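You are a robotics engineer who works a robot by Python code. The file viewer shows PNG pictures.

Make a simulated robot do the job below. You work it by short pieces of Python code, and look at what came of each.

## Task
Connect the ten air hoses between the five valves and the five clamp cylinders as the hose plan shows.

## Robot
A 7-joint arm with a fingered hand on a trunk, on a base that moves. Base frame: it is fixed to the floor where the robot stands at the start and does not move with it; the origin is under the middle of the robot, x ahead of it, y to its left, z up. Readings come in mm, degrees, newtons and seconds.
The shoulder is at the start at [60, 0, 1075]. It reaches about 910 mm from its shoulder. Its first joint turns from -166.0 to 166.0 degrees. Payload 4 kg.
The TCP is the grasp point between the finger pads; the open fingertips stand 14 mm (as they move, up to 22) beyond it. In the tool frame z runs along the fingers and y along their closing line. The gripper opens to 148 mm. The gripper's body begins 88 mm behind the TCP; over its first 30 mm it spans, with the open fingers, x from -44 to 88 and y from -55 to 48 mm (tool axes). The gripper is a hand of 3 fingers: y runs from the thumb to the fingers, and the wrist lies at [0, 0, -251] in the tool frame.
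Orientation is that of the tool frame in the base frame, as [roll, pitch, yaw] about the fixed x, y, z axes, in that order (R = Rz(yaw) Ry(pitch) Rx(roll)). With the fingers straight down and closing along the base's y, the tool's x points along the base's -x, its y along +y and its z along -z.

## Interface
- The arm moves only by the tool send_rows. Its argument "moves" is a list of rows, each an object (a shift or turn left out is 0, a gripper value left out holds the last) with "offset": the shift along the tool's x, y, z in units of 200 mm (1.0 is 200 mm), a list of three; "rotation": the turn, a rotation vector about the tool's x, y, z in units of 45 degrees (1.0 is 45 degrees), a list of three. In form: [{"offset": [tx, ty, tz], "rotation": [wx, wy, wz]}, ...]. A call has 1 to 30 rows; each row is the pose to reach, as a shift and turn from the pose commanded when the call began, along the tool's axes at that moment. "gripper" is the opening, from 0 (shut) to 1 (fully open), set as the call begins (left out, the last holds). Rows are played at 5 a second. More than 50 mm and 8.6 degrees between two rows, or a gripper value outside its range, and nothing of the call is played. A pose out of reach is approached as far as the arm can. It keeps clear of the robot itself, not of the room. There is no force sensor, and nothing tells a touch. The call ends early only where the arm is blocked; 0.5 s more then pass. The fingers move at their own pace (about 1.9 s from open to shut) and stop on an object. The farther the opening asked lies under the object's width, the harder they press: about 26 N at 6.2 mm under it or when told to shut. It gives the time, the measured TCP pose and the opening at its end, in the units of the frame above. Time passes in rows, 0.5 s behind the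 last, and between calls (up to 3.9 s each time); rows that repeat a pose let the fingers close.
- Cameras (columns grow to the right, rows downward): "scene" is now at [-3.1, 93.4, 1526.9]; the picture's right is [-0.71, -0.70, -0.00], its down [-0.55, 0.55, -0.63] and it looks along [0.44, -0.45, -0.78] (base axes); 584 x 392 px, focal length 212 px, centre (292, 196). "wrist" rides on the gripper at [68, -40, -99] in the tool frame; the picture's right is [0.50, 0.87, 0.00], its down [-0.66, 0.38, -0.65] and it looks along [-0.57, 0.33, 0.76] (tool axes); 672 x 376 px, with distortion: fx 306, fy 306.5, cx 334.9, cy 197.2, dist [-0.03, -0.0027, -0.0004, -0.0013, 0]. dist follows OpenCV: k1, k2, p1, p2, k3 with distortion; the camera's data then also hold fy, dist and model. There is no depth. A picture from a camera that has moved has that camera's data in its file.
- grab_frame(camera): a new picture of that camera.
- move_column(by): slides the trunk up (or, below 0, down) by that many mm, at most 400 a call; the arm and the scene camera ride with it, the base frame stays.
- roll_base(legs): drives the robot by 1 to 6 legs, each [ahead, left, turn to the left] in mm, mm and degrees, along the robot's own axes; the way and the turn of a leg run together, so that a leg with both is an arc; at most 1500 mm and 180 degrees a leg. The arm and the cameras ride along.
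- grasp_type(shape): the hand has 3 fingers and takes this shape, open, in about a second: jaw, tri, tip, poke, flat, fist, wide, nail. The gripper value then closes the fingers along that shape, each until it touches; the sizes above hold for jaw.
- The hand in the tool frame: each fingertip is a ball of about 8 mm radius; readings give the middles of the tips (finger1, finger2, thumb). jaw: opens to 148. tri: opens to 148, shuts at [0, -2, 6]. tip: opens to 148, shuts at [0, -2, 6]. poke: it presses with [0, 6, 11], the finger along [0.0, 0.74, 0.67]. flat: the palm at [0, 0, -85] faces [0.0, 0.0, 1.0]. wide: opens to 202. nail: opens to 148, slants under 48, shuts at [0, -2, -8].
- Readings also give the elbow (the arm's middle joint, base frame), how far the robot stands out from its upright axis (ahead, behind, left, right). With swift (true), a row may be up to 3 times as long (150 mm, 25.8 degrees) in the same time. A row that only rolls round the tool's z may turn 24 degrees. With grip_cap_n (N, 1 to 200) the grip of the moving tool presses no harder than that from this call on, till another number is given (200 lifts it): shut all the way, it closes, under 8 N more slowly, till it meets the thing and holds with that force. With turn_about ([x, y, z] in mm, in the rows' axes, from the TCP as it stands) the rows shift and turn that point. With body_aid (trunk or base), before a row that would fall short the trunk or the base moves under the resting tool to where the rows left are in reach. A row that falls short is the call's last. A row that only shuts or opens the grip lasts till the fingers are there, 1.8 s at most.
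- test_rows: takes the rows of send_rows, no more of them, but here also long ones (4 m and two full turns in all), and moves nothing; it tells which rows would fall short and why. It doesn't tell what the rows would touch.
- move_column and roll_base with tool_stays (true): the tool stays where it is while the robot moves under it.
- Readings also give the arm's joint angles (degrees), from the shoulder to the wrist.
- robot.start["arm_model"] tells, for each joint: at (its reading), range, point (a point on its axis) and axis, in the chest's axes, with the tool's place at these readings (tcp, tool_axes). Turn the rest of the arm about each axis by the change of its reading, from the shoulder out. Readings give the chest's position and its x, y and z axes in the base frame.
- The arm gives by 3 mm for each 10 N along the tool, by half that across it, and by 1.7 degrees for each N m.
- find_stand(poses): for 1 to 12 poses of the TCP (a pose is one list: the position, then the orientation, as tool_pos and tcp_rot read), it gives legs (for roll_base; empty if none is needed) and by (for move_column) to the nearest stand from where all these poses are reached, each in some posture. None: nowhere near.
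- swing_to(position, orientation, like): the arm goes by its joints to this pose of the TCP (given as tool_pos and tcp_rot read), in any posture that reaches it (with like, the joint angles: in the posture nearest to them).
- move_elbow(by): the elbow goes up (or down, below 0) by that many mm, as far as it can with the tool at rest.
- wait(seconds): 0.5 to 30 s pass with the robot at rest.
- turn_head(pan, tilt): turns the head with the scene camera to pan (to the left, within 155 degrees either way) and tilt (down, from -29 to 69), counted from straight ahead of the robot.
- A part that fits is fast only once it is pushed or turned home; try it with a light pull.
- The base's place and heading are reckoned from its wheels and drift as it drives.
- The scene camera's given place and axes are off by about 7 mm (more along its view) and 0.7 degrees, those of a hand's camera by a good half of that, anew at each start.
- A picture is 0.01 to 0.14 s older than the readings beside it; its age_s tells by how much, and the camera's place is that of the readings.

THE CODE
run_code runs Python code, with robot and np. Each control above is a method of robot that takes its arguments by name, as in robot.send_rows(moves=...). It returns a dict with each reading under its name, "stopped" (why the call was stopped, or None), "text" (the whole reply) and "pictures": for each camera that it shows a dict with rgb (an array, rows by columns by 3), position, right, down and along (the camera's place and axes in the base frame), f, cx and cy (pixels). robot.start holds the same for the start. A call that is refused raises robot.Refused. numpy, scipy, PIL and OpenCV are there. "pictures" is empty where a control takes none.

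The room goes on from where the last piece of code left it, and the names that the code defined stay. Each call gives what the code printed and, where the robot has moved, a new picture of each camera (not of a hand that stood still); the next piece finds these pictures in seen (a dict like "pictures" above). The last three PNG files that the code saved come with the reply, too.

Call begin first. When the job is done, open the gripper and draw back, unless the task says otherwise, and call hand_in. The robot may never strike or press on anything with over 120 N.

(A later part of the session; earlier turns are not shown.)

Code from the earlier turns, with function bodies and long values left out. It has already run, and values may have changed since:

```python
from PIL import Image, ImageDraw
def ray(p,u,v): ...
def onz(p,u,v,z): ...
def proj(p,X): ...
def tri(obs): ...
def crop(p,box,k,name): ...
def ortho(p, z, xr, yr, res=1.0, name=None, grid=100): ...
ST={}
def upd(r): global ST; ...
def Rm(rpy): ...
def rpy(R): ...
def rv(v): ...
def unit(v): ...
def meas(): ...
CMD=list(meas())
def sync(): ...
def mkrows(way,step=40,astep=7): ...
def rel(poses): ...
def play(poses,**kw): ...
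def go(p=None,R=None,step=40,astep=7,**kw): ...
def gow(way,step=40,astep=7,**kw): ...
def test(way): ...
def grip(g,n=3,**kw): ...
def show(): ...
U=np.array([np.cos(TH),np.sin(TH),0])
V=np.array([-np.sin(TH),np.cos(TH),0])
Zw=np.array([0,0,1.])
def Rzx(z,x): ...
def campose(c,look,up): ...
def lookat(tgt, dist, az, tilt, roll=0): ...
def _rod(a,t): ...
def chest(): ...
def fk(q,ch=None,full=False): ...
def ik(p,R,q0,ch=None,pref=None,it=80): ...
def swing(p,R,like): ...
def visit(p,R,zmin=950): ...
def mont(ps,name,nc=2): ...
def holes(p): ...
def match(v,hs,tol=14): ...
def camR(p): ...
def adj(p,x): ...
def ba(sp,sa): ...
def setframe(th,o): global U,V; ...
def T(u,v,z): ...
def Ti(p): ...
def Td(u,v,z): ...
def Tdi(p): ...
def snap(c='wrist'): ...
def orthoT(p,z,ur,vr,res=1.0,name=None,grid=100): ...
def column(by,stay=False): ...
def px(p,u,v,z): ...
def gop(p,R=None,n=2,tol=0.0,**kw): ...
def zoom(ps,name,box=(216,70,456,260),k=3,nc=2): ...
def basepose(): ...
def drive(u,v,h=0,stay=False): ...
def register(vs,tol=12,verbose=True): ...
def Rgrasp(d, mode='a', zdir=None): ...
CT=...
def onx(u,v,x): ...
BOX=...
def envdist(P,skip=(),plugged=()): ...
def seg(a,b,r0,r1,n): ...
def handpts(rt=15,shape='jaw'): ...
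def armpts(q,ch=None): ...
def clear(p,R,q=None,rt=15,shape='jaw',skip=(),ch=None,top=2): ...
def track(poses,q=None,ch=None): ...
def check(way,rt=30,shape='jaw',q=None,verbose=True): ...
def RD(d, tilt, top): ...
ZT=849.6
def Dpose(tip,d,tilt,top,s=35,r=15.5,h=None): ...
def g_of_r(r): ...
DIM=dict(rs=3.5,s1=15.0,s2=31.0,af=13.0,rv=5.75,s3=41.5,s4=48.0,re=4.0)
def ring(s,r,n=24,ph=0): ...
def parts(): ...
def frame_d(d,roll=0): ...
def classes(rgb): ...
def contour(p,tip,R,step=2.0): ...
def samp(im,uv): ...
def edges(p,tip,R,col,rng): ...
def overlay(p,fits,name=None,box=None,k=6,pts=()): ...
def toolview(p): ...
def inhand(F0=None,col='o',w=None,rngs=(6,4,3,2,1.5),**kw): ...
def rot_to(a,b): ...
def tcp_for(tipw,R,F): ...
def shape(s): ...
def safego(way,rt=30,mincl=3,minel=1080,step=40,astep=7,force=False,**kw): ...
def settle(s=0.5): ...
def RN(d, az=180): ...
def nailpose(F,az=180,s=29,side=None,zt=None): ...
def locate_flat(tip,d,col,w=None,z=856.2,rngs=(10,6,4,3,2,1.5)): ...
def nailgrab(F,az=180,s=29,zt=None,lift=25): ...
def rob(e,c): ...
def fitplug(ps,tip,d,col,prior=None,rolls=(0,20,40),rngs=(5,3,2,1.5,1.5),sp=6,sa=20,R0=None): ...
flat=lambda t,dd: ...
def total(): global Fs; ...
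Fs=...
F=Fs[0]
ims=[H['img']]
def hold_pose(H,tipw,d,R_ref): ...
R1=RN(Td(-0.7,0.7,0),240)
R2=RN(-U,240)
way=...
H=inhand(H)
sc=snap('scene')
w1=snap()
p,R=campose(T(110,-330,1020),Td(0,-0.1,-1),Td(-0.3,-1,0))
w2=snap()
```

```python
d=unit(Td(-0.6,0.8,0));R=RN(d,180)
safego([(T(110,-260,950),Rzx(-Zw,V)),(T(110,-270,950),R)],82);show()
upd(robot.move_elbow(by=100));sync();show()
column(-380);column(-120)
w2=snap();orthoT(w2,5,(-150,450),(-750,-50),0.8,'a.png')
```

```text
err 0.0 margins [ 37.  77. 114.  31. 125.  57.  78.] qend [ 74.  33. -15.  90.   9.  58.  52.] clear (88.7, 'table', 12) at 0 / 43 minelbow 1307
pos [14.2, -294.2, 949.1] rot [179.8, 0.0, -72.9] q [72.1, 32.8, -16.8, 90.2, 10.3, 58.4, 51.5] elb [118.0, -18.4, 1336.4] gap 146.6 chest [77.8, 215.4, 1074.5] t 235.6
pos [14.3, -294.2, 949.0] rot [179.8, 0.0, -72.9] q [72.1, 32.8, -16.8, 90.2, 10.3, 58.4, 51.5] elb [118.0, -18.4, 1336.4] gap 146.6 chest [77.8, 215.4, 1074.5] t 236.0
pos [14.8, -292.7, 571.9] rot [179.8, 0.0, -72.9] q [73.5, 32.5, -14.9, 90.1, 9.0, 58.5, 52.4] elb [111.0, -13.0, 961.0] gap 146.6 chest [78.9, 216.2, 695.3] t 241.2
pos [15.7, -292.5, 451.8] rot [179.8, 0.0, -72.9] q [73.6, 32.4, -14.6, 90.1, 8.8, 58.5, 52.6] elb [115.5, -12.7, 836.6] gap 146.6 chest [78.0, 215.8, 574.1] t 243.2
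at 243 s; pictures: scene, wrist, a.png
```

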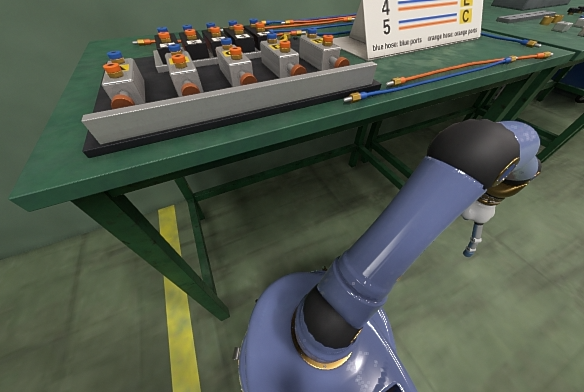

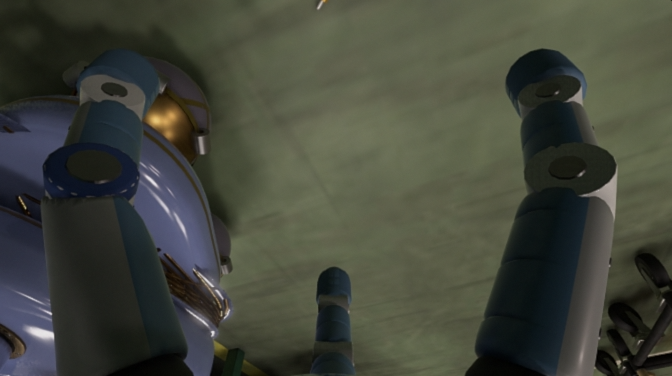

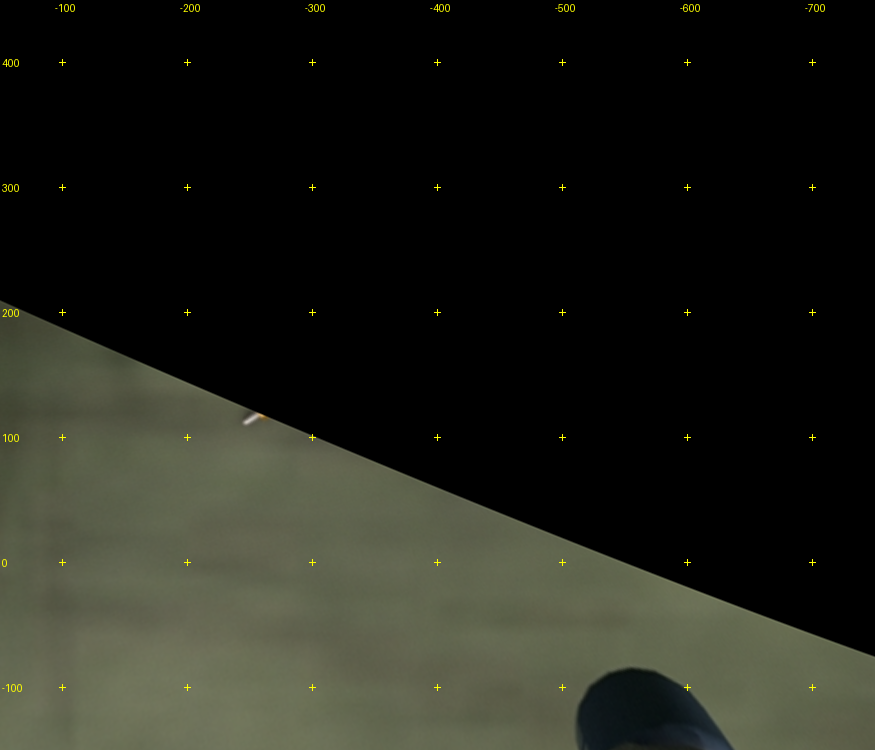

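```python
BOX['floor']=((-3000,3000),(-3000,3000),(-100,0))
BOX['legR']=((280,335),(-660,-540),(0,820));BOX['legL']=((280,335),(480,540),(0,820));BOX['apron']=((285,900),(-590,535),(760,820))
shape('nail')
safego([(T(127,-270,130),R)],23,minel=0,gripper=0.2);settle();show()
w=snap();orthoT(w,6.4,(60,220),(-400,-200),0.3,'a.png',20)
```

```text
err 0.0 margins [ 87.  48. 133.  53. 148.  60. 120.] qend [77. 70. -7. 84. 16. 27. 50.] clear (90.5, 'table', 47) at 3 / 13 minelbow 653
pos [29.5, -297.8, 128.2] rot [180.0, -0.1, -72.8] q [76.5, 70.6, -8.4, 83.8, 18.1, 26.8, 47.7] elb [94.3, -131.5, 655.0] gap 29.4 chest [78.0, 215.8, 574.1] t 246.9
at 247 s; pictures: scene, wrist, a.png
```

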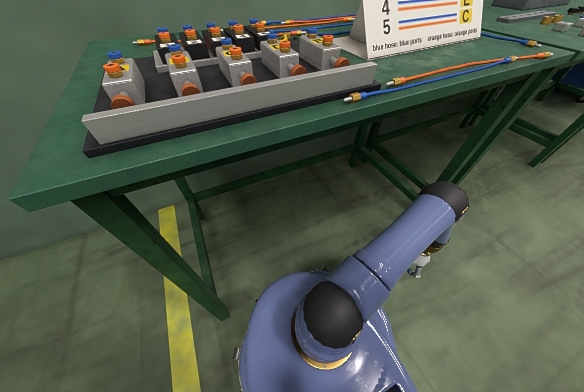

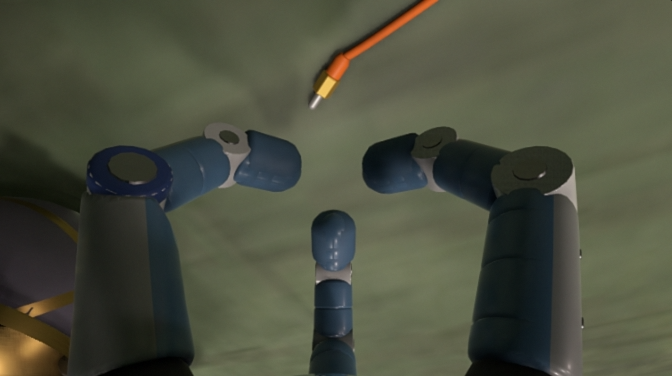

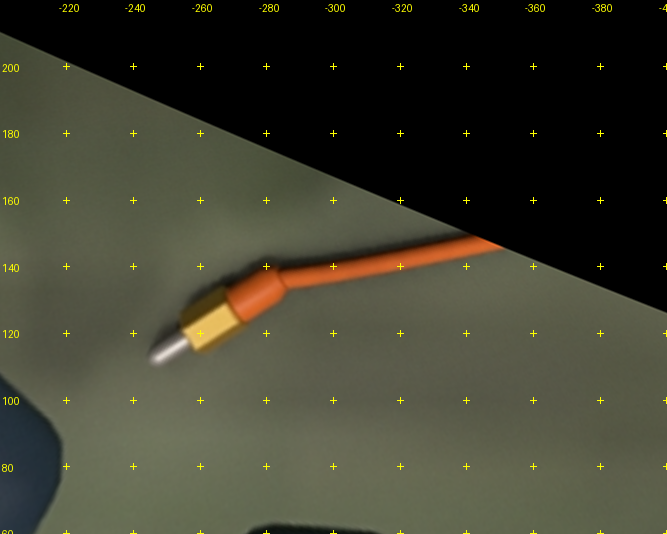

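```python
def locate_flat(tip,d,col,w=None,z=856.4,rngs=(10,6,4,3,2,1.5),sz=0.3):
    w=snap() if w is None else w
    F=fitplug([w],tip,d,col,prior=lambda t,dd:[(t[2]-20*dd[2]-z)/sz,dd[2]/0.03],rngs=rngs,sp=15)
    F['img']=overlay(w,[F],k=4);F['w']=w;print('plug',Ti(F['tip']),Tdi(F['d']*100),'score',F['score'],F['n']);return F
F=locate_flat(T(112,-245,6.4),Td(-24,40,0),'o',w,z=6.4,rngs=(4,3,2,1.5));Fa=F
c,R=nailpose(F,180,27,zt=0);go(c+[0,0,25],R,step=20);settle()
F=locate_flat(F['tip'],F['d'],'o',z=6.4,rngs=(5,3,2,1.5))
G=fitplug([Fa['w'],F['w']],F['tip'],F['d'],'o');print(Ti(G['tip']),Tdi(G['d']*100),G['score'])
c,R=nailpose(F,180,27,zt=0)
t0=ST['fingertips']
for z in [6,2,0.5,-1,-2.5,-4]:
    go(c+[0,0,z],R,step=7);print(z,Ti(ST['tool_pos']),ST['fingertips'])
    if z<3 and ST['fingertips']!=t0: break
    t0=ST['fingertips']
ws=[snap()]
print(grip(0.0,n=8,grip_cap_n=5));ws.append(snap())
go(c+[0,0,20],R,step=7);print(ST['fingertips']);ws.append(snap())
print(grip(0.0,n=4,grip_cap_n=15));ws.append(snap())
zoom(ws,'a.png',(250,110,420,250),3,4)
```

```text
plug [ 112.8 -245.9    6.3] [-53.9  84.2  -1.1] score 40.9 50
plug [ 114.1 -245.8    6.4] [-52.5  85.1   0.2] score 61.0 71
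[ 111.8 -245.6    3.7] [-54.7  83.7   0.1] 90.1
6 [ 124.3 -272.3    6.8] [[19.5, 10.6, -8.4], [-19.4, 10.9, -7.9], [-0.4, -22.6, -7.8]]
2 [ 124.6 -271.8    0.7] [[19.5, 10.6, -8.4], [-19.4, 10.9, -7.9], [-0.4, -22.6, -7.8]]
0.5 [ 124.6 -271.4   -0.1] [[19.5, 10.6, -8.4], [-19.4, 10.9, -7.9], [-0.4, -22.6, -7.8]]
-1 [ 124.6 -271.6   -0.5] [[19.0, 10.5, -7.6], [-19.4, 10.9, -7.9], [-0.4, -22.6, -7.8]]
(16.7, [[12.9, 7.2, -9.1], [-11.3, 7.1, -9.2], [0.6, -17.1, -8.0]])
[[10.5, 6.6, -9.2], [-10.4, 7.9, -8.8], [-0.2, -16.3, -8.0]]
(12.4, [[6.7, 7.2, -11.1], [-5.8, 8.2, -10.6], [-0.4, -15.0, -9.5]])
at 256 s; pictures: scene, wrist
```

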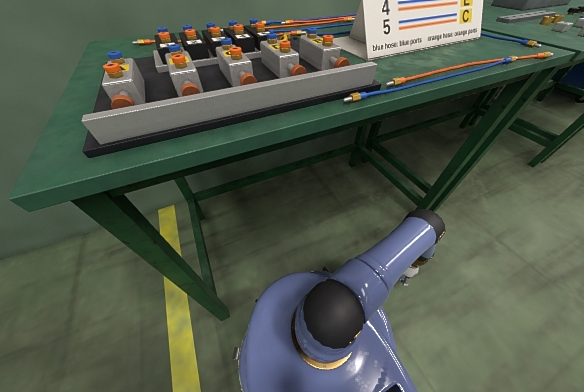

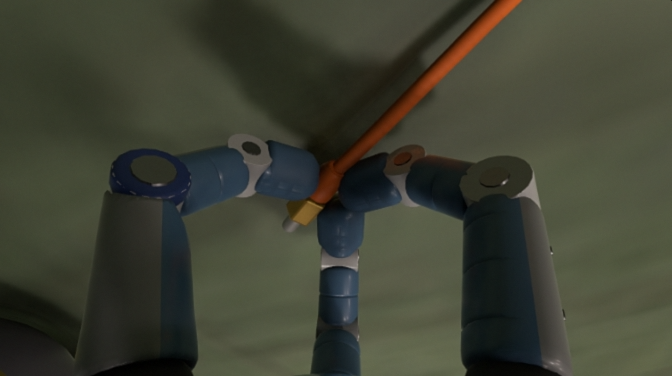

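```python
H=dict(tip=R.T@(F['tip']-c),d=R.T@F['d']);ims=[]
for w in ws:
    H=inhand(H,w=w,rngs=(10,6,4,3,2,1.5));ims.append(H['img']);print('  axis at x=0',H['tip']-H['d']*H['tip'][0]/H['d'][0],w['tips'])
mont(ims,'a.png',2)
```

```text
inhand tip [-27.9  -5.5  -6.7] d [-100.     1.     0.7] score 70.0 93 tips [[6.7, 7.2, -11.1], [-5.8, 8.2, -10.6], [-0.4, -15.0, -9.5]]
  axis at x=0 [ 0.  -5.8 -6.9] [[19.0, 10.5, -7.6], [-19.4, 10.9, -7.9], [-0.4, -22.6, -7.8]]
inhand tip [-31.2  -6.5  -8. ] d [-99.8  -5.9  -1.6] score 46.3 64 tips [[6.7, 7.2, -11.1], [-5.8, 8.2, -10.6], [-0.4, -15.0, -9.5]]
  axis at x=0 [ 0.  -4.7 -7.5] [[12.9, 7.2, -9.1], [-11.3, 7.1, -9.2], [0.6, -17.1, -8.0]]
inhand tip [-33.4  -6.7  -1.5] d [-99.4  -5.    9.7] score 47.3 58 tips [[6.7, 7.2, -11.1], [-5.8, 8.2, -10.6], [-0.4, -15.0, -9.5]]
  axis at x=0 [ 0.  -5.  -4.8] [[10.5, 6.6, -9.2], [-10.4, 7.9, -8.8], [-0.2, -16.3, -8.0]]
inhand tip [-34.5  -4.9  -0.8] d [-99.3  -1.6  11.5] score 36.1 51 tips [[6.7, 7.2, -11.1], [-5.8, 8.2, -10.6], [-0.4, -15.0, -9.5]]
  axis at x=0 [ 0.  -4.4 -4.8] [[6.7, 7.2, -11.1], [-5.8, 8.2, -10.6], [-0.4, -15.0, -9.5]]
at 256 s; pictures: a.png
```

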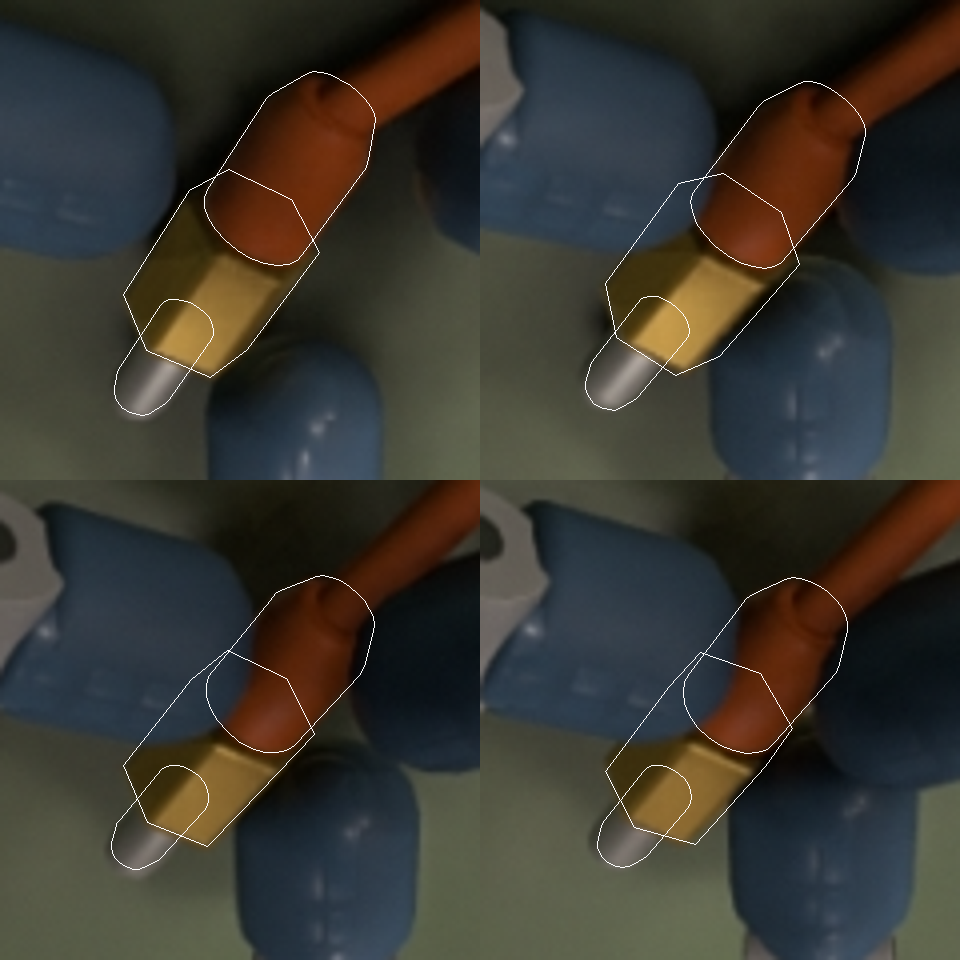

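```python
def axis0(H): return H['tip']-H['d']*H['tip'][0]/H['d'][0]
def trial(H,s,shp='nail',press=2.5,caps=(5,200),zf=-0.3,hold=4,g=0.2):
    # put down, reopen, relocate, regrasp
    dz=0 if ST['shape']=='nail' else 14
    p=CMD[0].copy();p[2]=zf+dz+1;R=CMD[1];go(p,R,step=7);grip(0.25);go(p+[0,0,25],R,step=15)
    tipw=p+R@H['tip'];dw=R@H['d']
    if shp!=ST['shape']:
        go(p+[0,0,60],R);shape(shp);grip(0.25)
    F=locate_flat(tipw*[1,1,0]+[0,0,zf+6.5],dw*[1,1,0],'o',z=zf+6.5)
    c,R=nailpose(F,180,s,zt=zf+(0 if shp=='nail' else 14))
    go(c+[0,0,18],R,step=20,gripper=g);go(c+[0,0,-press],R,step=7)
    for cp in caps: a=grip(0.0,n=7,grip_cap_n=cp)
    H=dict(tip=R.T@(F['tip']-c),d=R.T@F['d']);H0=inhand(H,rngs=(10,6,4,3,2,1.5))
    go(c+[0,0,25],R,step=7);H1=inhand(H0);settle(hold);H2=inhand(H1)
    print('== s',s,shp,caps,'axis',axis0(H0),axis0(H1),axis0(H2),'gap',ST['finger_gap'])
    return H2
import pickle
ims=[]
for s_,shp,caps in [(24,'nail',(5,200)),(21,'nail',(5,200)),(24,'nail',(200,))]:
    H=trial(H,s_,shp,caps=caps);ims.append(H['img'])
mont(ims,'a.png',3)
```

```text
plug [ 111.3 -240.4    5.5] [-46.4  88.5  -3.6] score 58.3 72
inhand tip [-34.7  -3.9  -4.7] d [-99.   -6.  -12.4] score 39.8 56 tips [[6.2, 6.2, -13.0], [-6.4, 7.5, -12.2], [0.5, -15.6, -10.1]]
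inhand tip [-34.3  -4.1  -2. ] d [-99.4  -6.3  -8.5] score 47.6 63 tips [[7.2, 6.8, -11.0], [-6.9, 8.3, -11.6], [0.8, -16.6, -9.5]]
inhand tip [-33.2  -4.3  -3.2] d [-99.6  -5.6  -7.7] score 46.4 60 tips [[7.2, 6.8, -11.0], [-6.9, 8.3, -11.6], [0.8, -16.6, -9.5]]
== s 24 nail (5, 200) axis [ 0.  -1.7 -0.3] [ 0.  -1.9  0.9] [ 0.  -2.5 -0.7] gap 14.0
plug [ 108.2 -236.5    6.6] [-42.7  90.4   1.7] score 65.5 83
inhand tip [-17.    0.3  -8.2] d [-97.   24.4  -2. ] score 56.5 73 tips [[6.7, 7.4, -11.9], [-6.0, 5.8, -10.5], [-0.2, -15.6, -9.8]]
inhand tip [-16.5  -1.2  -4.7] d [-97.7  20.9   2.8] score 61.4 79 tips [[7.5, 7.7, -10.5], [-5.2, 5.5, -10.2], [-0.2, -15.6, -9.8]]
inhand tip [-16.9  -1.3  -4.4] d [-98.   19.8   2.3] score 60.4 79 tips [[7.5, 7.7, -10.5], [-5.2, 5.5, -10.2], [-0.2, -15.6, -9.8]]
== s 21 nail (5, 200) axis [ 0.  -4.  -7.9] [ 0.  -4.8 -5.2] [ 0.  -4.8 -4.8] gap 12.0
plug [ 107.1 -242.1    6. ] [-54.7  83.7  -1.9] score 93.3 112
inhand tip [-22.9  -0.1  -7.2] d [-99.1  13.2   1.9] score 51.5 64 tips [[10.0, 7.4, -11.0], [-11.4, 7.9, -11.4], [-0.1, -14.3, -9.8]]
inhand tip [-23.2  -0.   -6.9] d [-98.5  14.1 -10.2] score 51.2 71 tips [[11.5, 7.1, -9.6], [-10.7, 7.5, -10.0], [-0.1, -14.3, -9.8]]
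inhand tip [-23.3  -1.   -6.5] d [-98.8  12.   -9.9] score 45.7 65 tips [[11.5, 6.0, -9.8], [-12.0, 5.6, -10.6], [0.4, -15.5, -10.1]]
== s 24 nail (200,) axis [ 0.  -3.2 -7.7] [ 0.  -3.4 -4.5] [ 0.  -3.8 -4.2] gap 16.8
at 296 s; pictures: scene, wrist, a.png
```

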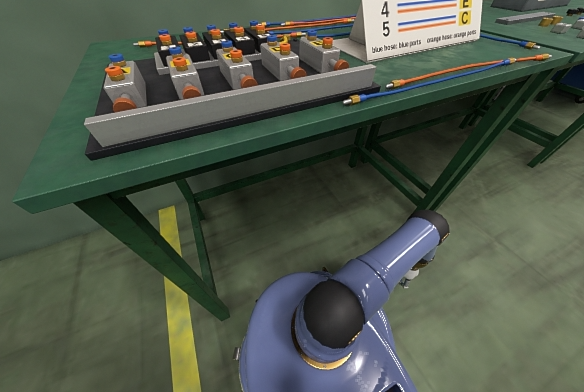

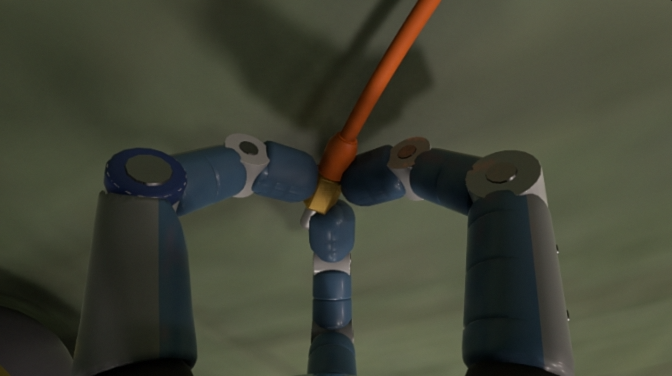

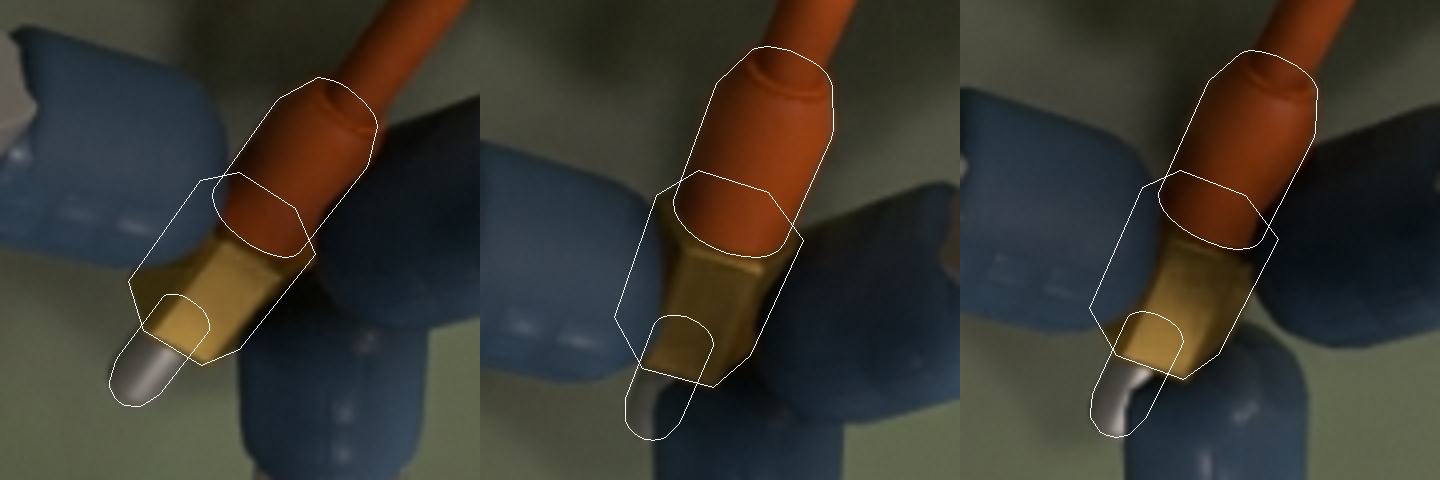

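```python
ims=[]
for s_,shp,caps,pr in [(25,'nail',(8,),6),(25,'nail',(5,),1.2),(25,'jaw',(10,),3),(25,'jaw',(200,),6)]:
    H=trial(H,s_,shp,caps=caps,press=pr,hold=2);ims.append(H['img'])
mont(ims,'a.png',2)
```

```text
plug [ 106.  -246.4    6.7] [-58.6  81.    1.9] score 77.1 92
inhand tip [-28.   -3.9  -7.7] d [-100.     0.6   -0.3] score 56.4 78 tips [[11.2, 7.4, -10.5], [-13.6, 8.4, -10.8], [0.5, -18.1, -10.8]]
inhand tip [-28.3  -4.9  -3.7] d [-99.8  -4.4   3.7] score 48.9 64 tips [[8.1, 8.2, -11.1], [-9.9, 9.5, -10.5], [-0.1, -17.2, -7.9]]
inhand tip [-28.5  -4.8  -2.8] d [-99.8  -4.3   5.3] score 49.0 66 tips [[8.1, 8.2, -11.1], [-9.9, 9.5, -10.5], [-0.1, -17.2, -7.9]]
== s 25 nail (8,) axis [ 0.  -4.1 -7.6] [ 0.  -3.7 -4.7] [ 0.  -3.6 -4.3] gap 14.8
plug [ 104.3 -244.9    6.4] [-55.   83.5   0.1] score 67.6 82
inhand tip [-25.   -1.9  -7.2] d [-99.5   9.5  -0.1] score 66.8 87 tips [[12.3, 6.8, -10.1], [-13.8, 8.8, -8.6], [-0.1, -18.6, -8.8]]
inhand tip [-22.9  -2.5  -2.7] d [-99.7   7.2  -0.3] score 56.3 70 tips [[12.7, 7.7, -7.7], [-13.8, 7.0, -8.6], [-0.6, -15.5, -9.1]]
inhand tip [-23.3  -2.   -2.2] d [-99.6   9.1   0.3] score 48.0 61 tips [[12.4, 7.0, -9.3], [-13.5, 7.9, -8.7], [-0.6, -15.5, -9.1]]
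== s 25 nail (5,) axis [ 0.  -4.2 -7.2] [ 0.  -4.1 -2.7] [ 0.  -4.2 -2.3] gap 15.7
plug [ 102.3 -250.7    5.9] [-60.4  79.7  -0.8] score 58.5 74
inhand tip [-28.   -7.2   8.7] d [-99.9  -3.3  -1.7] score 32.8 41 tips [[4.9, 5.3, 5.3], [-7.3, 4.7, 3.9], [0.6, -19.6, 6.1]]
inhand tip [-29.8  -6.   12. ] d [-99.1  -4.8 -12.7] score 35.0 52 tips [[4.9, 5.3, 5.3], [-8.4, 5.8, 3.9], [1.0, -15.4, 6.6]]
inhand tip [-29.7  -5.9  11.9] d [-99.1  -4.5 -12.2] score 35.5 48 tips [[4.9, 5.3, 5.3], [-8.4, 5.8, 3.9], [1.0, -15.4, 6.6]]
== s 25 jaw (10,) axis [ 0.  -6.3  9.1] [ 0.  -4.5 15.8] [ 0.  -4.6 15.6] gap 12.2
plug [ 100.4 -248.6    6.2] [-56.4  82.6   0.6] score 69.3 83
inhand tip [-28.4  -5.    6.8] d [-99.6  -2.7  -8.1] score 46.2 58 tips [[11.3, 6.4, 1.8], [-10.7, 7.7, 2.8], [0.4, -18.3, 3.9]]
no fit
inhand tip [-25.5  -4.7   7.1] d [-93.    1.4 -36.7] score 15.8 20 tips [[4.8, 3.1, 6.4], [-5.6, 2.6, 6.0], [-0.1, -4.8, 5.1]]
== s 25 jaw (200,) axis [ 0.  -4.3  9.1] [ 0.  -4.3  9.1] [ 0.  -5.  17.1] gap 0.0
at 343 s; pictures: scene, wrist, a.png
```

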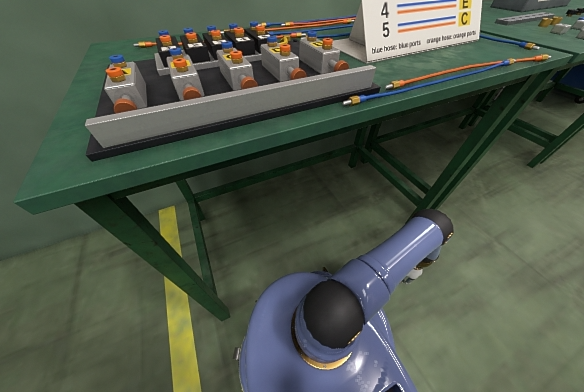

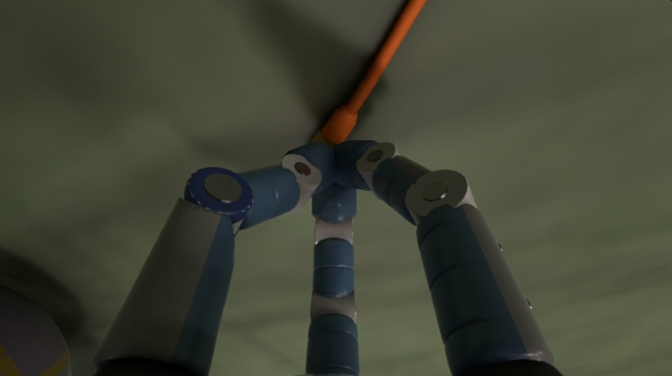

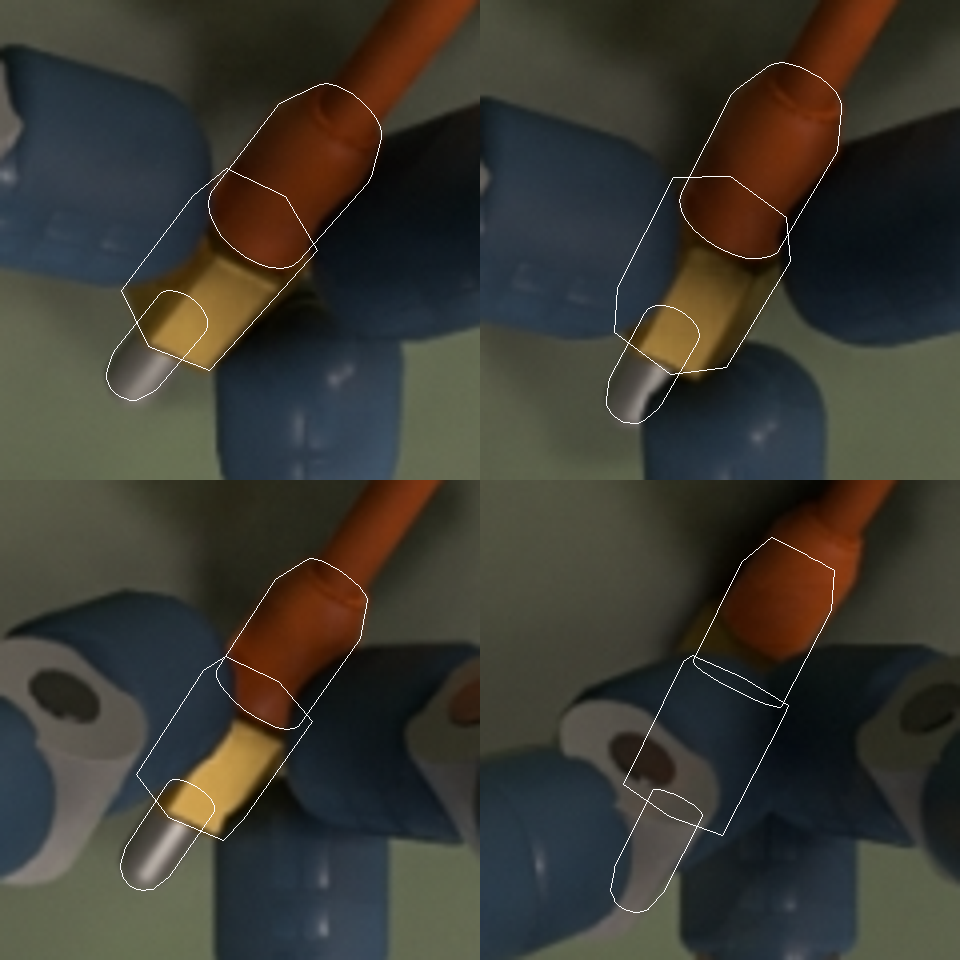

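```python
def nailgrab(F,s=25.5,zf=ZT,az=180,cap=8,col='o',press=3,lift=20):
    c,R=nailpose(F,az,s,zt=zf)
    go(c+[0,0,18],R,step=20,gripper=0.2);go(c+[0,0,-press],R,step=7)
    grip(0.0,n=7,grip_cap_n=cap)
    H=dict(tip=R.T@(F['tip']-c),d=R.T@F['d']);H0=inhand(H,col,rngs=(10,6,4,3,2,1.5))
    go(c+[0,0,lift],R,step=7);H1=inhand(H0,col)
    print('== axis',axis0(H0),axis0(H1),'gap',ST['finger_gap']);return H1
p=CMD[0].copy();R=CMD[1];go(p+[0,0,30],R);shape('nail');grip(0.22)
F=locate_flat(T(100.4,-248.6,6.2),Td(-0.56,0.83,0),'o',z=6.2)
H=nailgrab(F,25.5,-0.3);ims=[F['img'],H['img']]
print(grip(0.0,n=4,grip_cap_n=14));H=inhand(H);print(axis0(H));ims.append(H['img'])
mont(ims,'a.png',3)
```

```text
plug [  97.7 -250.4    5.4] [-53.7  84.2  -4. ] score 54.1 67
inhand tip [-30.5  -3.7  -7.3] d [-99.9  -0.5  -5.4] score 56.0 81 tips [[10.1, 6.9, -11.6], [-12.4, 9.2, -10.5], [-0.4, -18.9, -9.7]]
inhand tip [-28.9  -4.9  -2.4] d [-99.7  -2.3   6.8] score 42.7 58 tips [[8.9, 7.1, -10.0], [-10.3, 8.2, -9.8], [-0.5, -16.3, -8.9]]
== axis [ 0.  -3.6 -5.6] [ 0.  -4.3 -4.3] gap 15.9
(15.5, [[8.9, 7.1, -10.0], [-10.3, 8.2, -9.8], [-0.1, -16.9, -9.3]])
inhand tip [-28.7  -4.7  -2.2] d [-99.7  -1.4   7.4] score 47.5 62 tips [[8.9, 7.1, -10.0], [-10.3, 8.2, -9.8], [-0.1, -16.9, -9.3]]
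[ 0.  -4.3 -4.3]
at 353 s; pictures: scene, wrist, a.png
```

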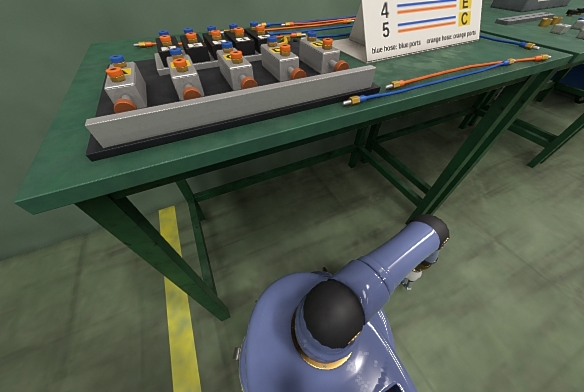

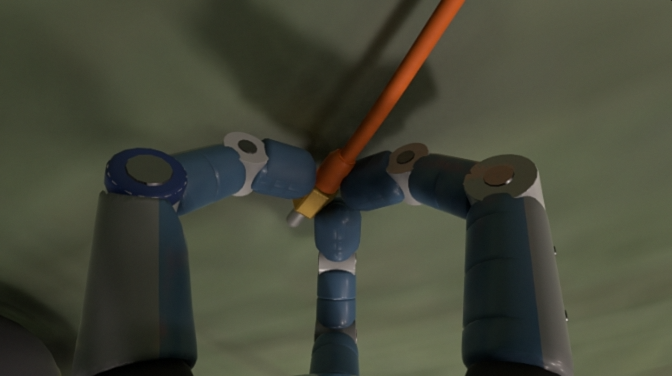

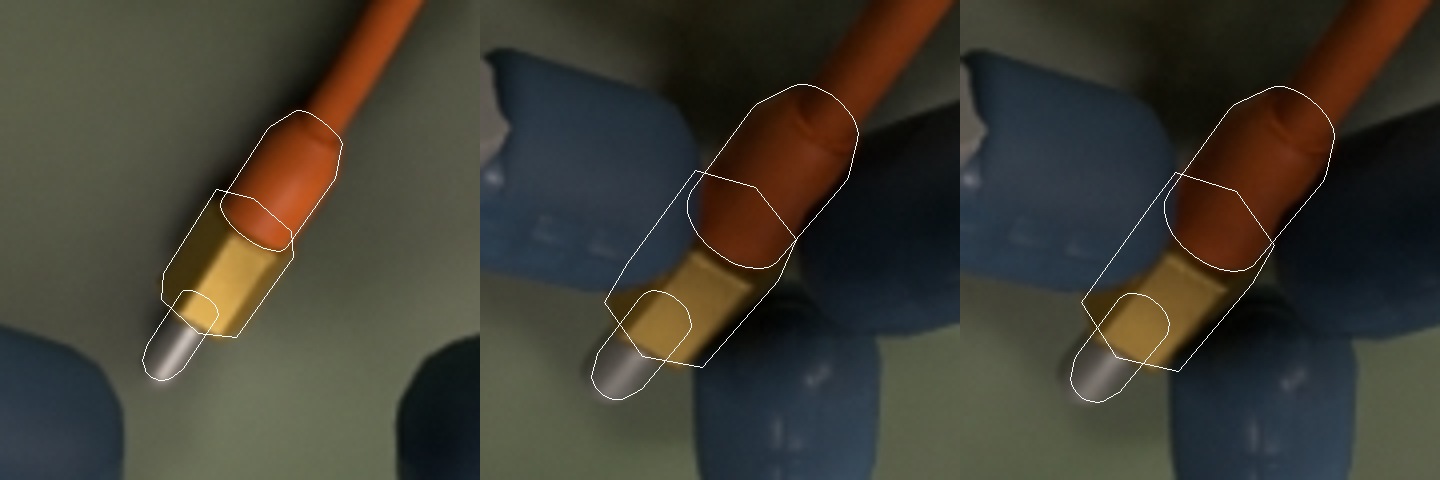

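```python
def RP(h,pitch,az=180):
    # nail grasp: stem heading h, stem raised by pitch
    h=unit(np.array(h)*[1,1,0]);t=np.radians(pitch);d=h*np.cos(t)+Zw*np.sin(t);z=-Zw*np.cos(t)+h*np.sin(t)
    return Rzx(z,d)@rv([0,0,-az])
def held(H,col='o',tol=4):
    G=inhand(H,col)
    if ST['finger_gap']<9 or G is H or G['score']<15 or np.linalg.norm(G['tip']-H['tip'])>tol: 
        if 'img' in G: Image.fromarray(G['img']).save('a.png')
        raise RuntimeError('hold changed')
    return G
for pt,pi,h in [((110,-230,100),10,Td(-0.3,1,0)),((110,-170,250),30,V),((110,-130,400),45,V),((110,-130,520),50,V)]:
    safego([(T(*pt),RP(h,pi))],15,minel=0,step=15,astep=3);H=held(H)
show()
```

```text
err 0.0 margins [ 87.  32. 132.  68. 140.  78. 107.] qend [ 73.  78. -15.  79.  24.  37.  65.] clear (39.8, 'floor', 0) at 0 / 4 minelbow 566
inhand tip [-30.1  -5.7  -2.1] d [-99.8  -5.7   2. ] score 48.8 63 tips [[8.9, 7.1, -10.0], [-10.3, 8.2, -9.8], [-0.1, -16.9, -9.3]]
err 0.0 margins [ 92.  43. 126.  63. 140.  47.  93.] qend [ 70.  63. -21.  84.  23.  68.  79.] clear (82.4, 'apron', 47) at 6 / 7 minelbow 632
inhand tip [-31.8  -4.7  -0.7] d [-99.9  -4.4  -0.5] score 51.8 69 tips [[8.9, 7.1, -10.0], [-10.3, 8.2, -9.8], [-0.1, -16.9, -9.3]]
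err 0.0 margins [ 93.  57. 125.  62. 143.  21.  90.] qend [ 70.  51. -22.  84.  16.  94.  82.] clear (76.8, 'table', 47) at 6 / 7 minelbow 712
inhand tip [-33.   -4.5   0.1] d [-99.8  -5.1  -3. ] score 51.8 66 tips [[8.2, 7.3, -11.5], [-10.3, 8.2, -9.8], [-0.1, -16.9, -9.3]]
err 0.0 margins [ 94.  68. 122.  64. 148.   2.  89.] qend [ 70.  44. -25.  77.  13. 113.  83.] clear (73.0, 'table', 47) at 1 / 5 minelbow 771
inhand tip [-30.2  -5.5  -3. ] d [-99.9  -5.   -1.9] score 51.7 66 tips [[7.8, 7.7, -10.5], [-10.0, 8.5, -10.3], [-0.1, -16.9, -9.3]]
Traceback (most recent call last):
  File "code54", line 13, in <module>
    safego([(T(*pt),RP(h,pi))],15,minel=0,step=15,astep=3);H=held(H)
                                                             ~~~~^^^
  File "code54", line 10, in held
    raise RuntimeError('hold changed')
RuntimeError: hold changed
at 363 s; pictures: scene, wrist, a.png
```

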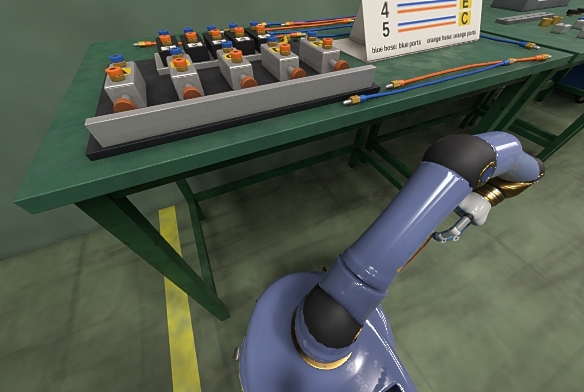

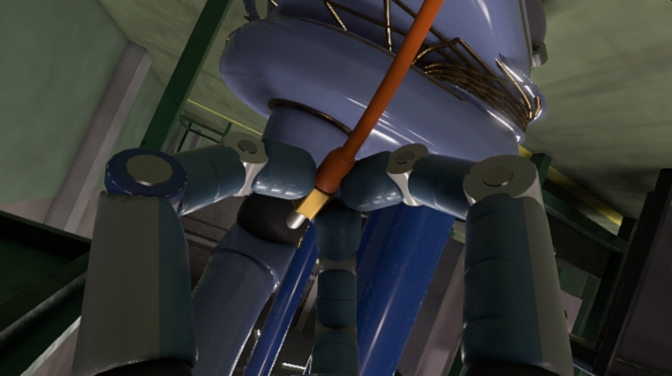

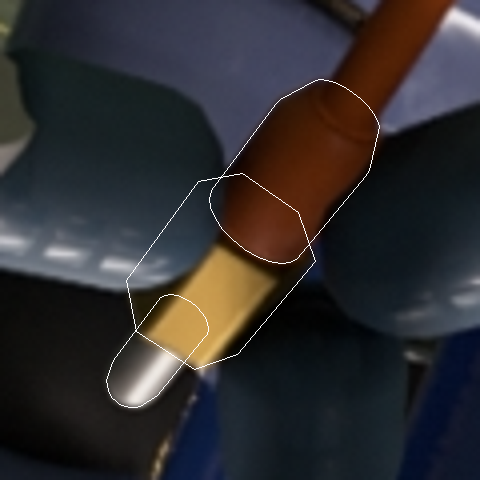

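```python
def held(H,col='o',tol=8):
    G=inhand(H,col)
    dpx=np.linalg.norm(proj(CT,G['tip'])-proj(CT,H['tip']))
    if ST['finger_gap']<9 or G is H or G['score']<15 or dpx>tol: 
        if 'img' in G: Image.fromarray(G['img']).save('a.png')
        raise RuntimeError('hold changed %.1f px'%dpx)
    return G
H=held(H)
safego([(T(110,-130,520),RP(V,42))],15,minel=0,step=15,astep=3)
column(300);H=held(H);column(275);H=held(H)
upd(robot.turn_head(pan=-50,tilt=50))
```

```text
inhand tip [-29.9  -5.6  -3.3] d [-99.9  -5.   -1.5] score 56.4 70 tips [[7.8, 7.7, -10.5], [-10.0, 8.5, -10.3], [-0.1, -16.9, -9.3]]
err 0.0 margins [ 94.  77. 122.  64. 151.   6.  88.] qend [ 68.  38. -25.  83.  13. 105.  84.] clear (76.4, 'table', 47) at 0 / 2 minelbow 811
pos [59.5, -160.5, 816.3] rot [-179.7, 42.2, -109.2] q [68.6, 38.6, -24.6, 82.6, 12.6, 104.4, 84.0] elb [125.6, -37.8, 1121.9] gap 15.0 chest [77.3, 215.6, 878.6] t 372.5
inhand tip [-29.7  -5.9  -3.4] d [-99.8  -5.5  -1.9] score 58.6 79 tips [[7.8, 7.7, -10.5], [-10.0, 8.5, -10.3], [-0.1, -16.9, -9.3]]
pos [60.2, -159.1, 1093.0] rot [-179.7, 42.2, -109.2] q [68.7, 38.5, -24.5, 82.4, 12.6, 104.6, 84.0] elb [124.1, -40.6, 1396.1] gap 15.0 chest [76.9, 216.7, 1153.2] t 376.9
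inhand tip [-30.3  -5.7  -2.9] d [-99.8  -5.7  -2.7] score 59.7 83 tips [[7.8, 7.7, -10.5], [-10.0, 8.5, -10.3], [-0.1, -16.9, -9.3]]
at 379 s; pictures: scene, wrist
```

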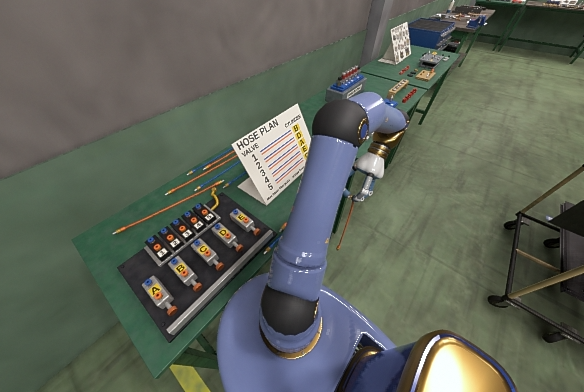

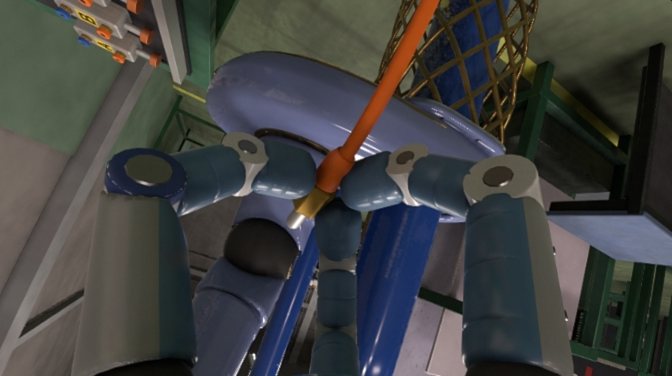

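```python
upd(robot.turn_head(pan=-20,tilt=45))
way=[(T(110,-130,1180),RP(Td(-1,0.1,0),45)),(T(150,-120,1350),RP(Td(-0.6,-0.8,0),50))]
safego(way,15,step=20,astep=4);H=held(H);show()
way=[(T(380,-60,1360),RP(Td(0.1,-1,0),58)),(T(560,-40,1360),RP(Td(0.6,-0.8,0),60))]
safego(way,15,step=15,astep=3);settle(2);H=held(H);show()
sc=snap('scene');crop(sc,(200,40,440,260),5,'a.png')
```

```text
err 0.0 margins [ 96.  71. 123.  41. 113.   9.  90.] qend [ 40. -13.  -3. 106. -51.  84.  -2.] clear (275.4, 'table', 40) at 0 / 29 minelbow 1397
inhand tip [-28.2  -5.9  -7. ] d [-98.4  -1.3 -17.6] score 44.4 56 tips [[6.1, 6.7, -10.6], [-6.6, 6.5, -10.8], [-0.5, -15.4, -8.2]]
pos [103.5, -163.9, 1350.8] rot [-179.8, 50.5, 33.5] q [39.8, -12.9, -2.7, 105.9, -51.1, 83.9, -1.2] elb [112.4, 229.3, 1491.5] gap 10.9 chest [77.5, 215.4, 1154.7] t 391.1
err 0.0 margins [126.  70. 136.  40. 107.  32. 148.] qend [ 25.   4.  11.  93. -54.  44. -24.] clear (215.6, 'sign', 3) at 17 / 18 minelbow 1489
inhand tip [-28.6  -6.3  -8.3] d [-96.7  -3.7 -25.3] score 57.6 67 tips [[6.3, 6.0, -11.3], [-7.1, 6.8, -9.9], [-0.2, -17.5, -8.5]]
pos [516.7, -226.5, 1359.9] rot [-179.5, 60.0, 107.7] q [23.4, 3.8, 9.6, 93.2, -53.6, 43.7, -24.1] elb [182.5, 161.9, 1487.3] gap 11.3 chest [77.4, 215.4, 1154.7] t 399.8
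at 400 s; pictures: scene, wrist, a.png
```

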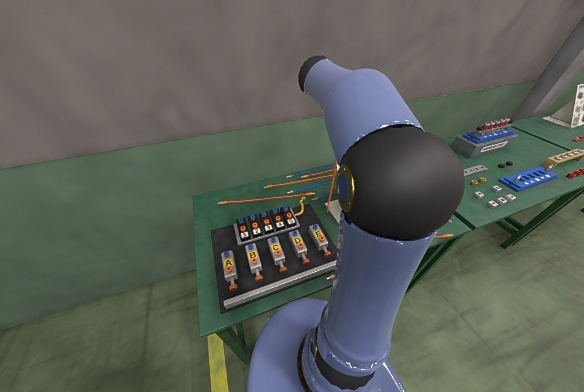

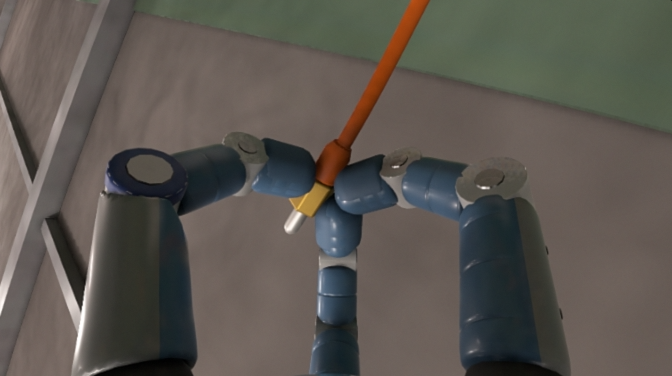

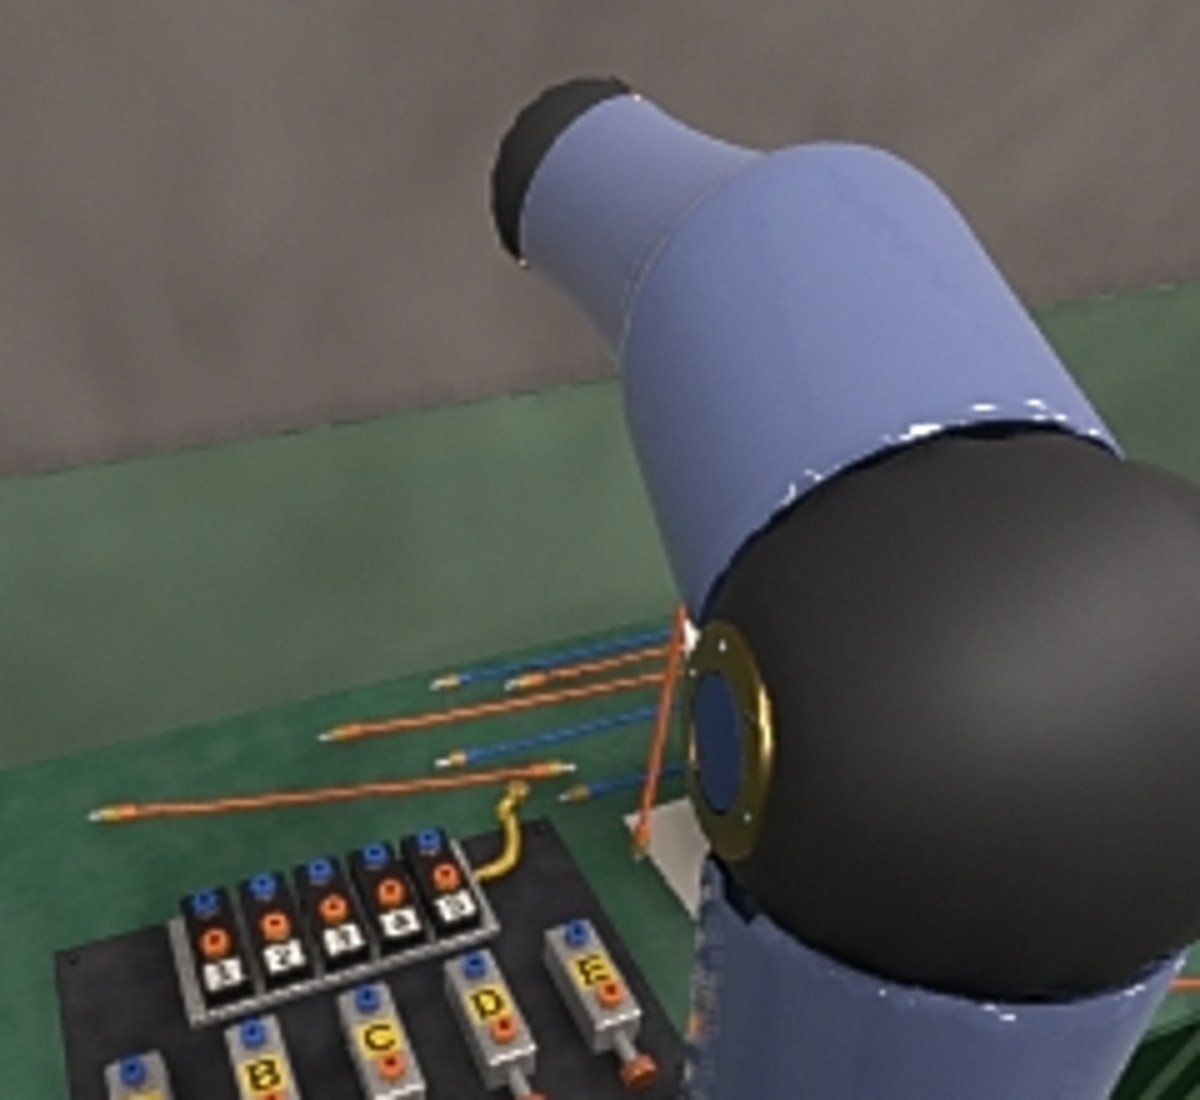

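```python
tl=Ti(onz(sc,328,211,902));print(tl)
off=tl-Ti(CMD[0]);print(off)
p1=np.array([655,-22,0])-off;p1[2]=1360;print(p1)
R1=RP(Td(0.6,-0.8,0),60)
safego([(T(*p1),R1),(T(p1[0],p1[1],1322),R1)],15,step=12);settle(1.5)
sc=snap('scene');crop(sc,(240,120,400,260),5,'a.png');print(Ti(CMD[0]))
```

```text
[549.6 -12.7 902.1]
[ -10.4   27.3 -457.9]
[ 665.4  -49.3 1360. ]
err 0.0 margins [141.  91. 136.  58. 105.  64. 145.] qend [ 19.  23.  10.  75. -59.  47. -20.] clear (183.8, 'sign', 3) at 6 / 7 minelbow 1451
[ 665.4  -49.3 1322. ]
at 404 s; pictures: scene, wrist, a.png
```

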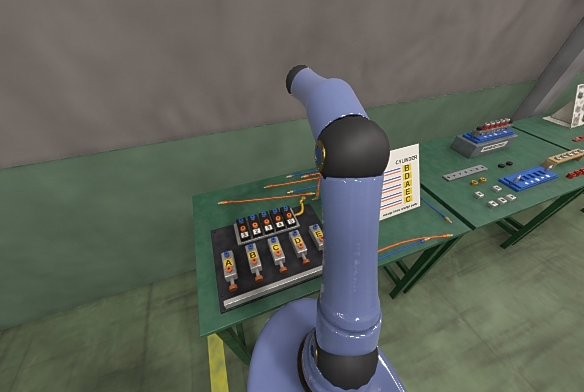

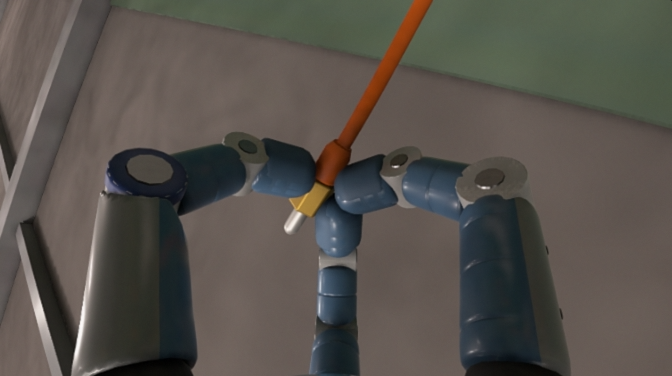

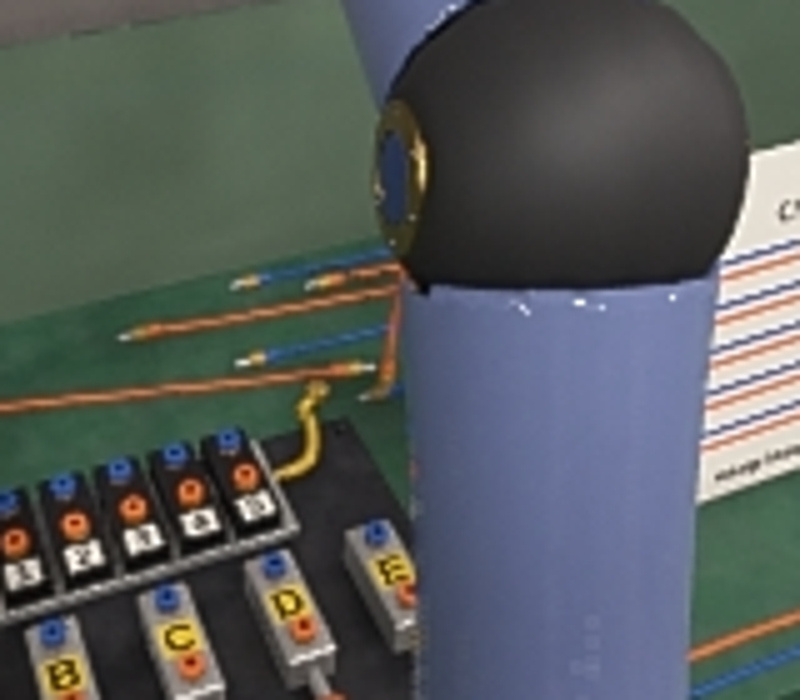

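```python
way=[(T(650,-49,1305),RP(Td(0.55,-0.83,0),60)),(T(560,-45,1250),RP(Td(0.3,-1,0),60)),(T(430,-45,1150),RP(Td(-0.1,-1,0),60))]
safego(way,15,step=15,astep=3);H=held(H);s1=snap('scene')
way=[(T(330,-35,1050),RP(Td(-0.7,-0.7,0),48)),(T(255,-25,950),RP(Td(-1,0,0),32))]
safego(way,15,step=15,astep=3);H=held(H);s2=snap('scene');show()
zoom([s1,s2],'a.png',(240,150,400,320),5)
```

```text
err 0.0 margins [148.  97. 141.  32.  94.  47. 135.] qend [  8.  17.  -1. 115. -68.  68.  37.] clear (98.9, 'sign', 3) at 7 / 13 minelbow 1455
inhand tip [-29.1  -5.6  -6.1] d [-97.9  -2.1 -20.2] score 51.4 64 tips [[6.3, 6.0, -11.3], [-7.1, 6.8, -9.9], [-0.2, -17.5, -8.5]]
err 0.0 margins [132.  85. 141.  32.  98.  42. 107.] qend [ 32.  33.  -6. 115. -18.  59.  65.] clear (77.8, 'rail', 27) at 18 / 19 minelbow 1417
inhand tip [-28.3  -6.8  -9.1] d [-96.1  -4.9 -27.4] score 62.5 73 tips [[5.5, 6.3, -9.3], [-7.1, 6.8, -9.9], [-0.2, -17.5, -8.5]]
pos [234.0, -111.5, 950.2] rot [180.0, 32.0, -19.8] q [32.5, 33.1, -6.5, 114.9, -18.5, 59.3, 64.8] elb [262.1, 22.4, 1417.1] gap 11.4 chest [77.4, 215.2, 1154.6] t 417.9
at 418 s; pictures: scene, wrist, a.png
```

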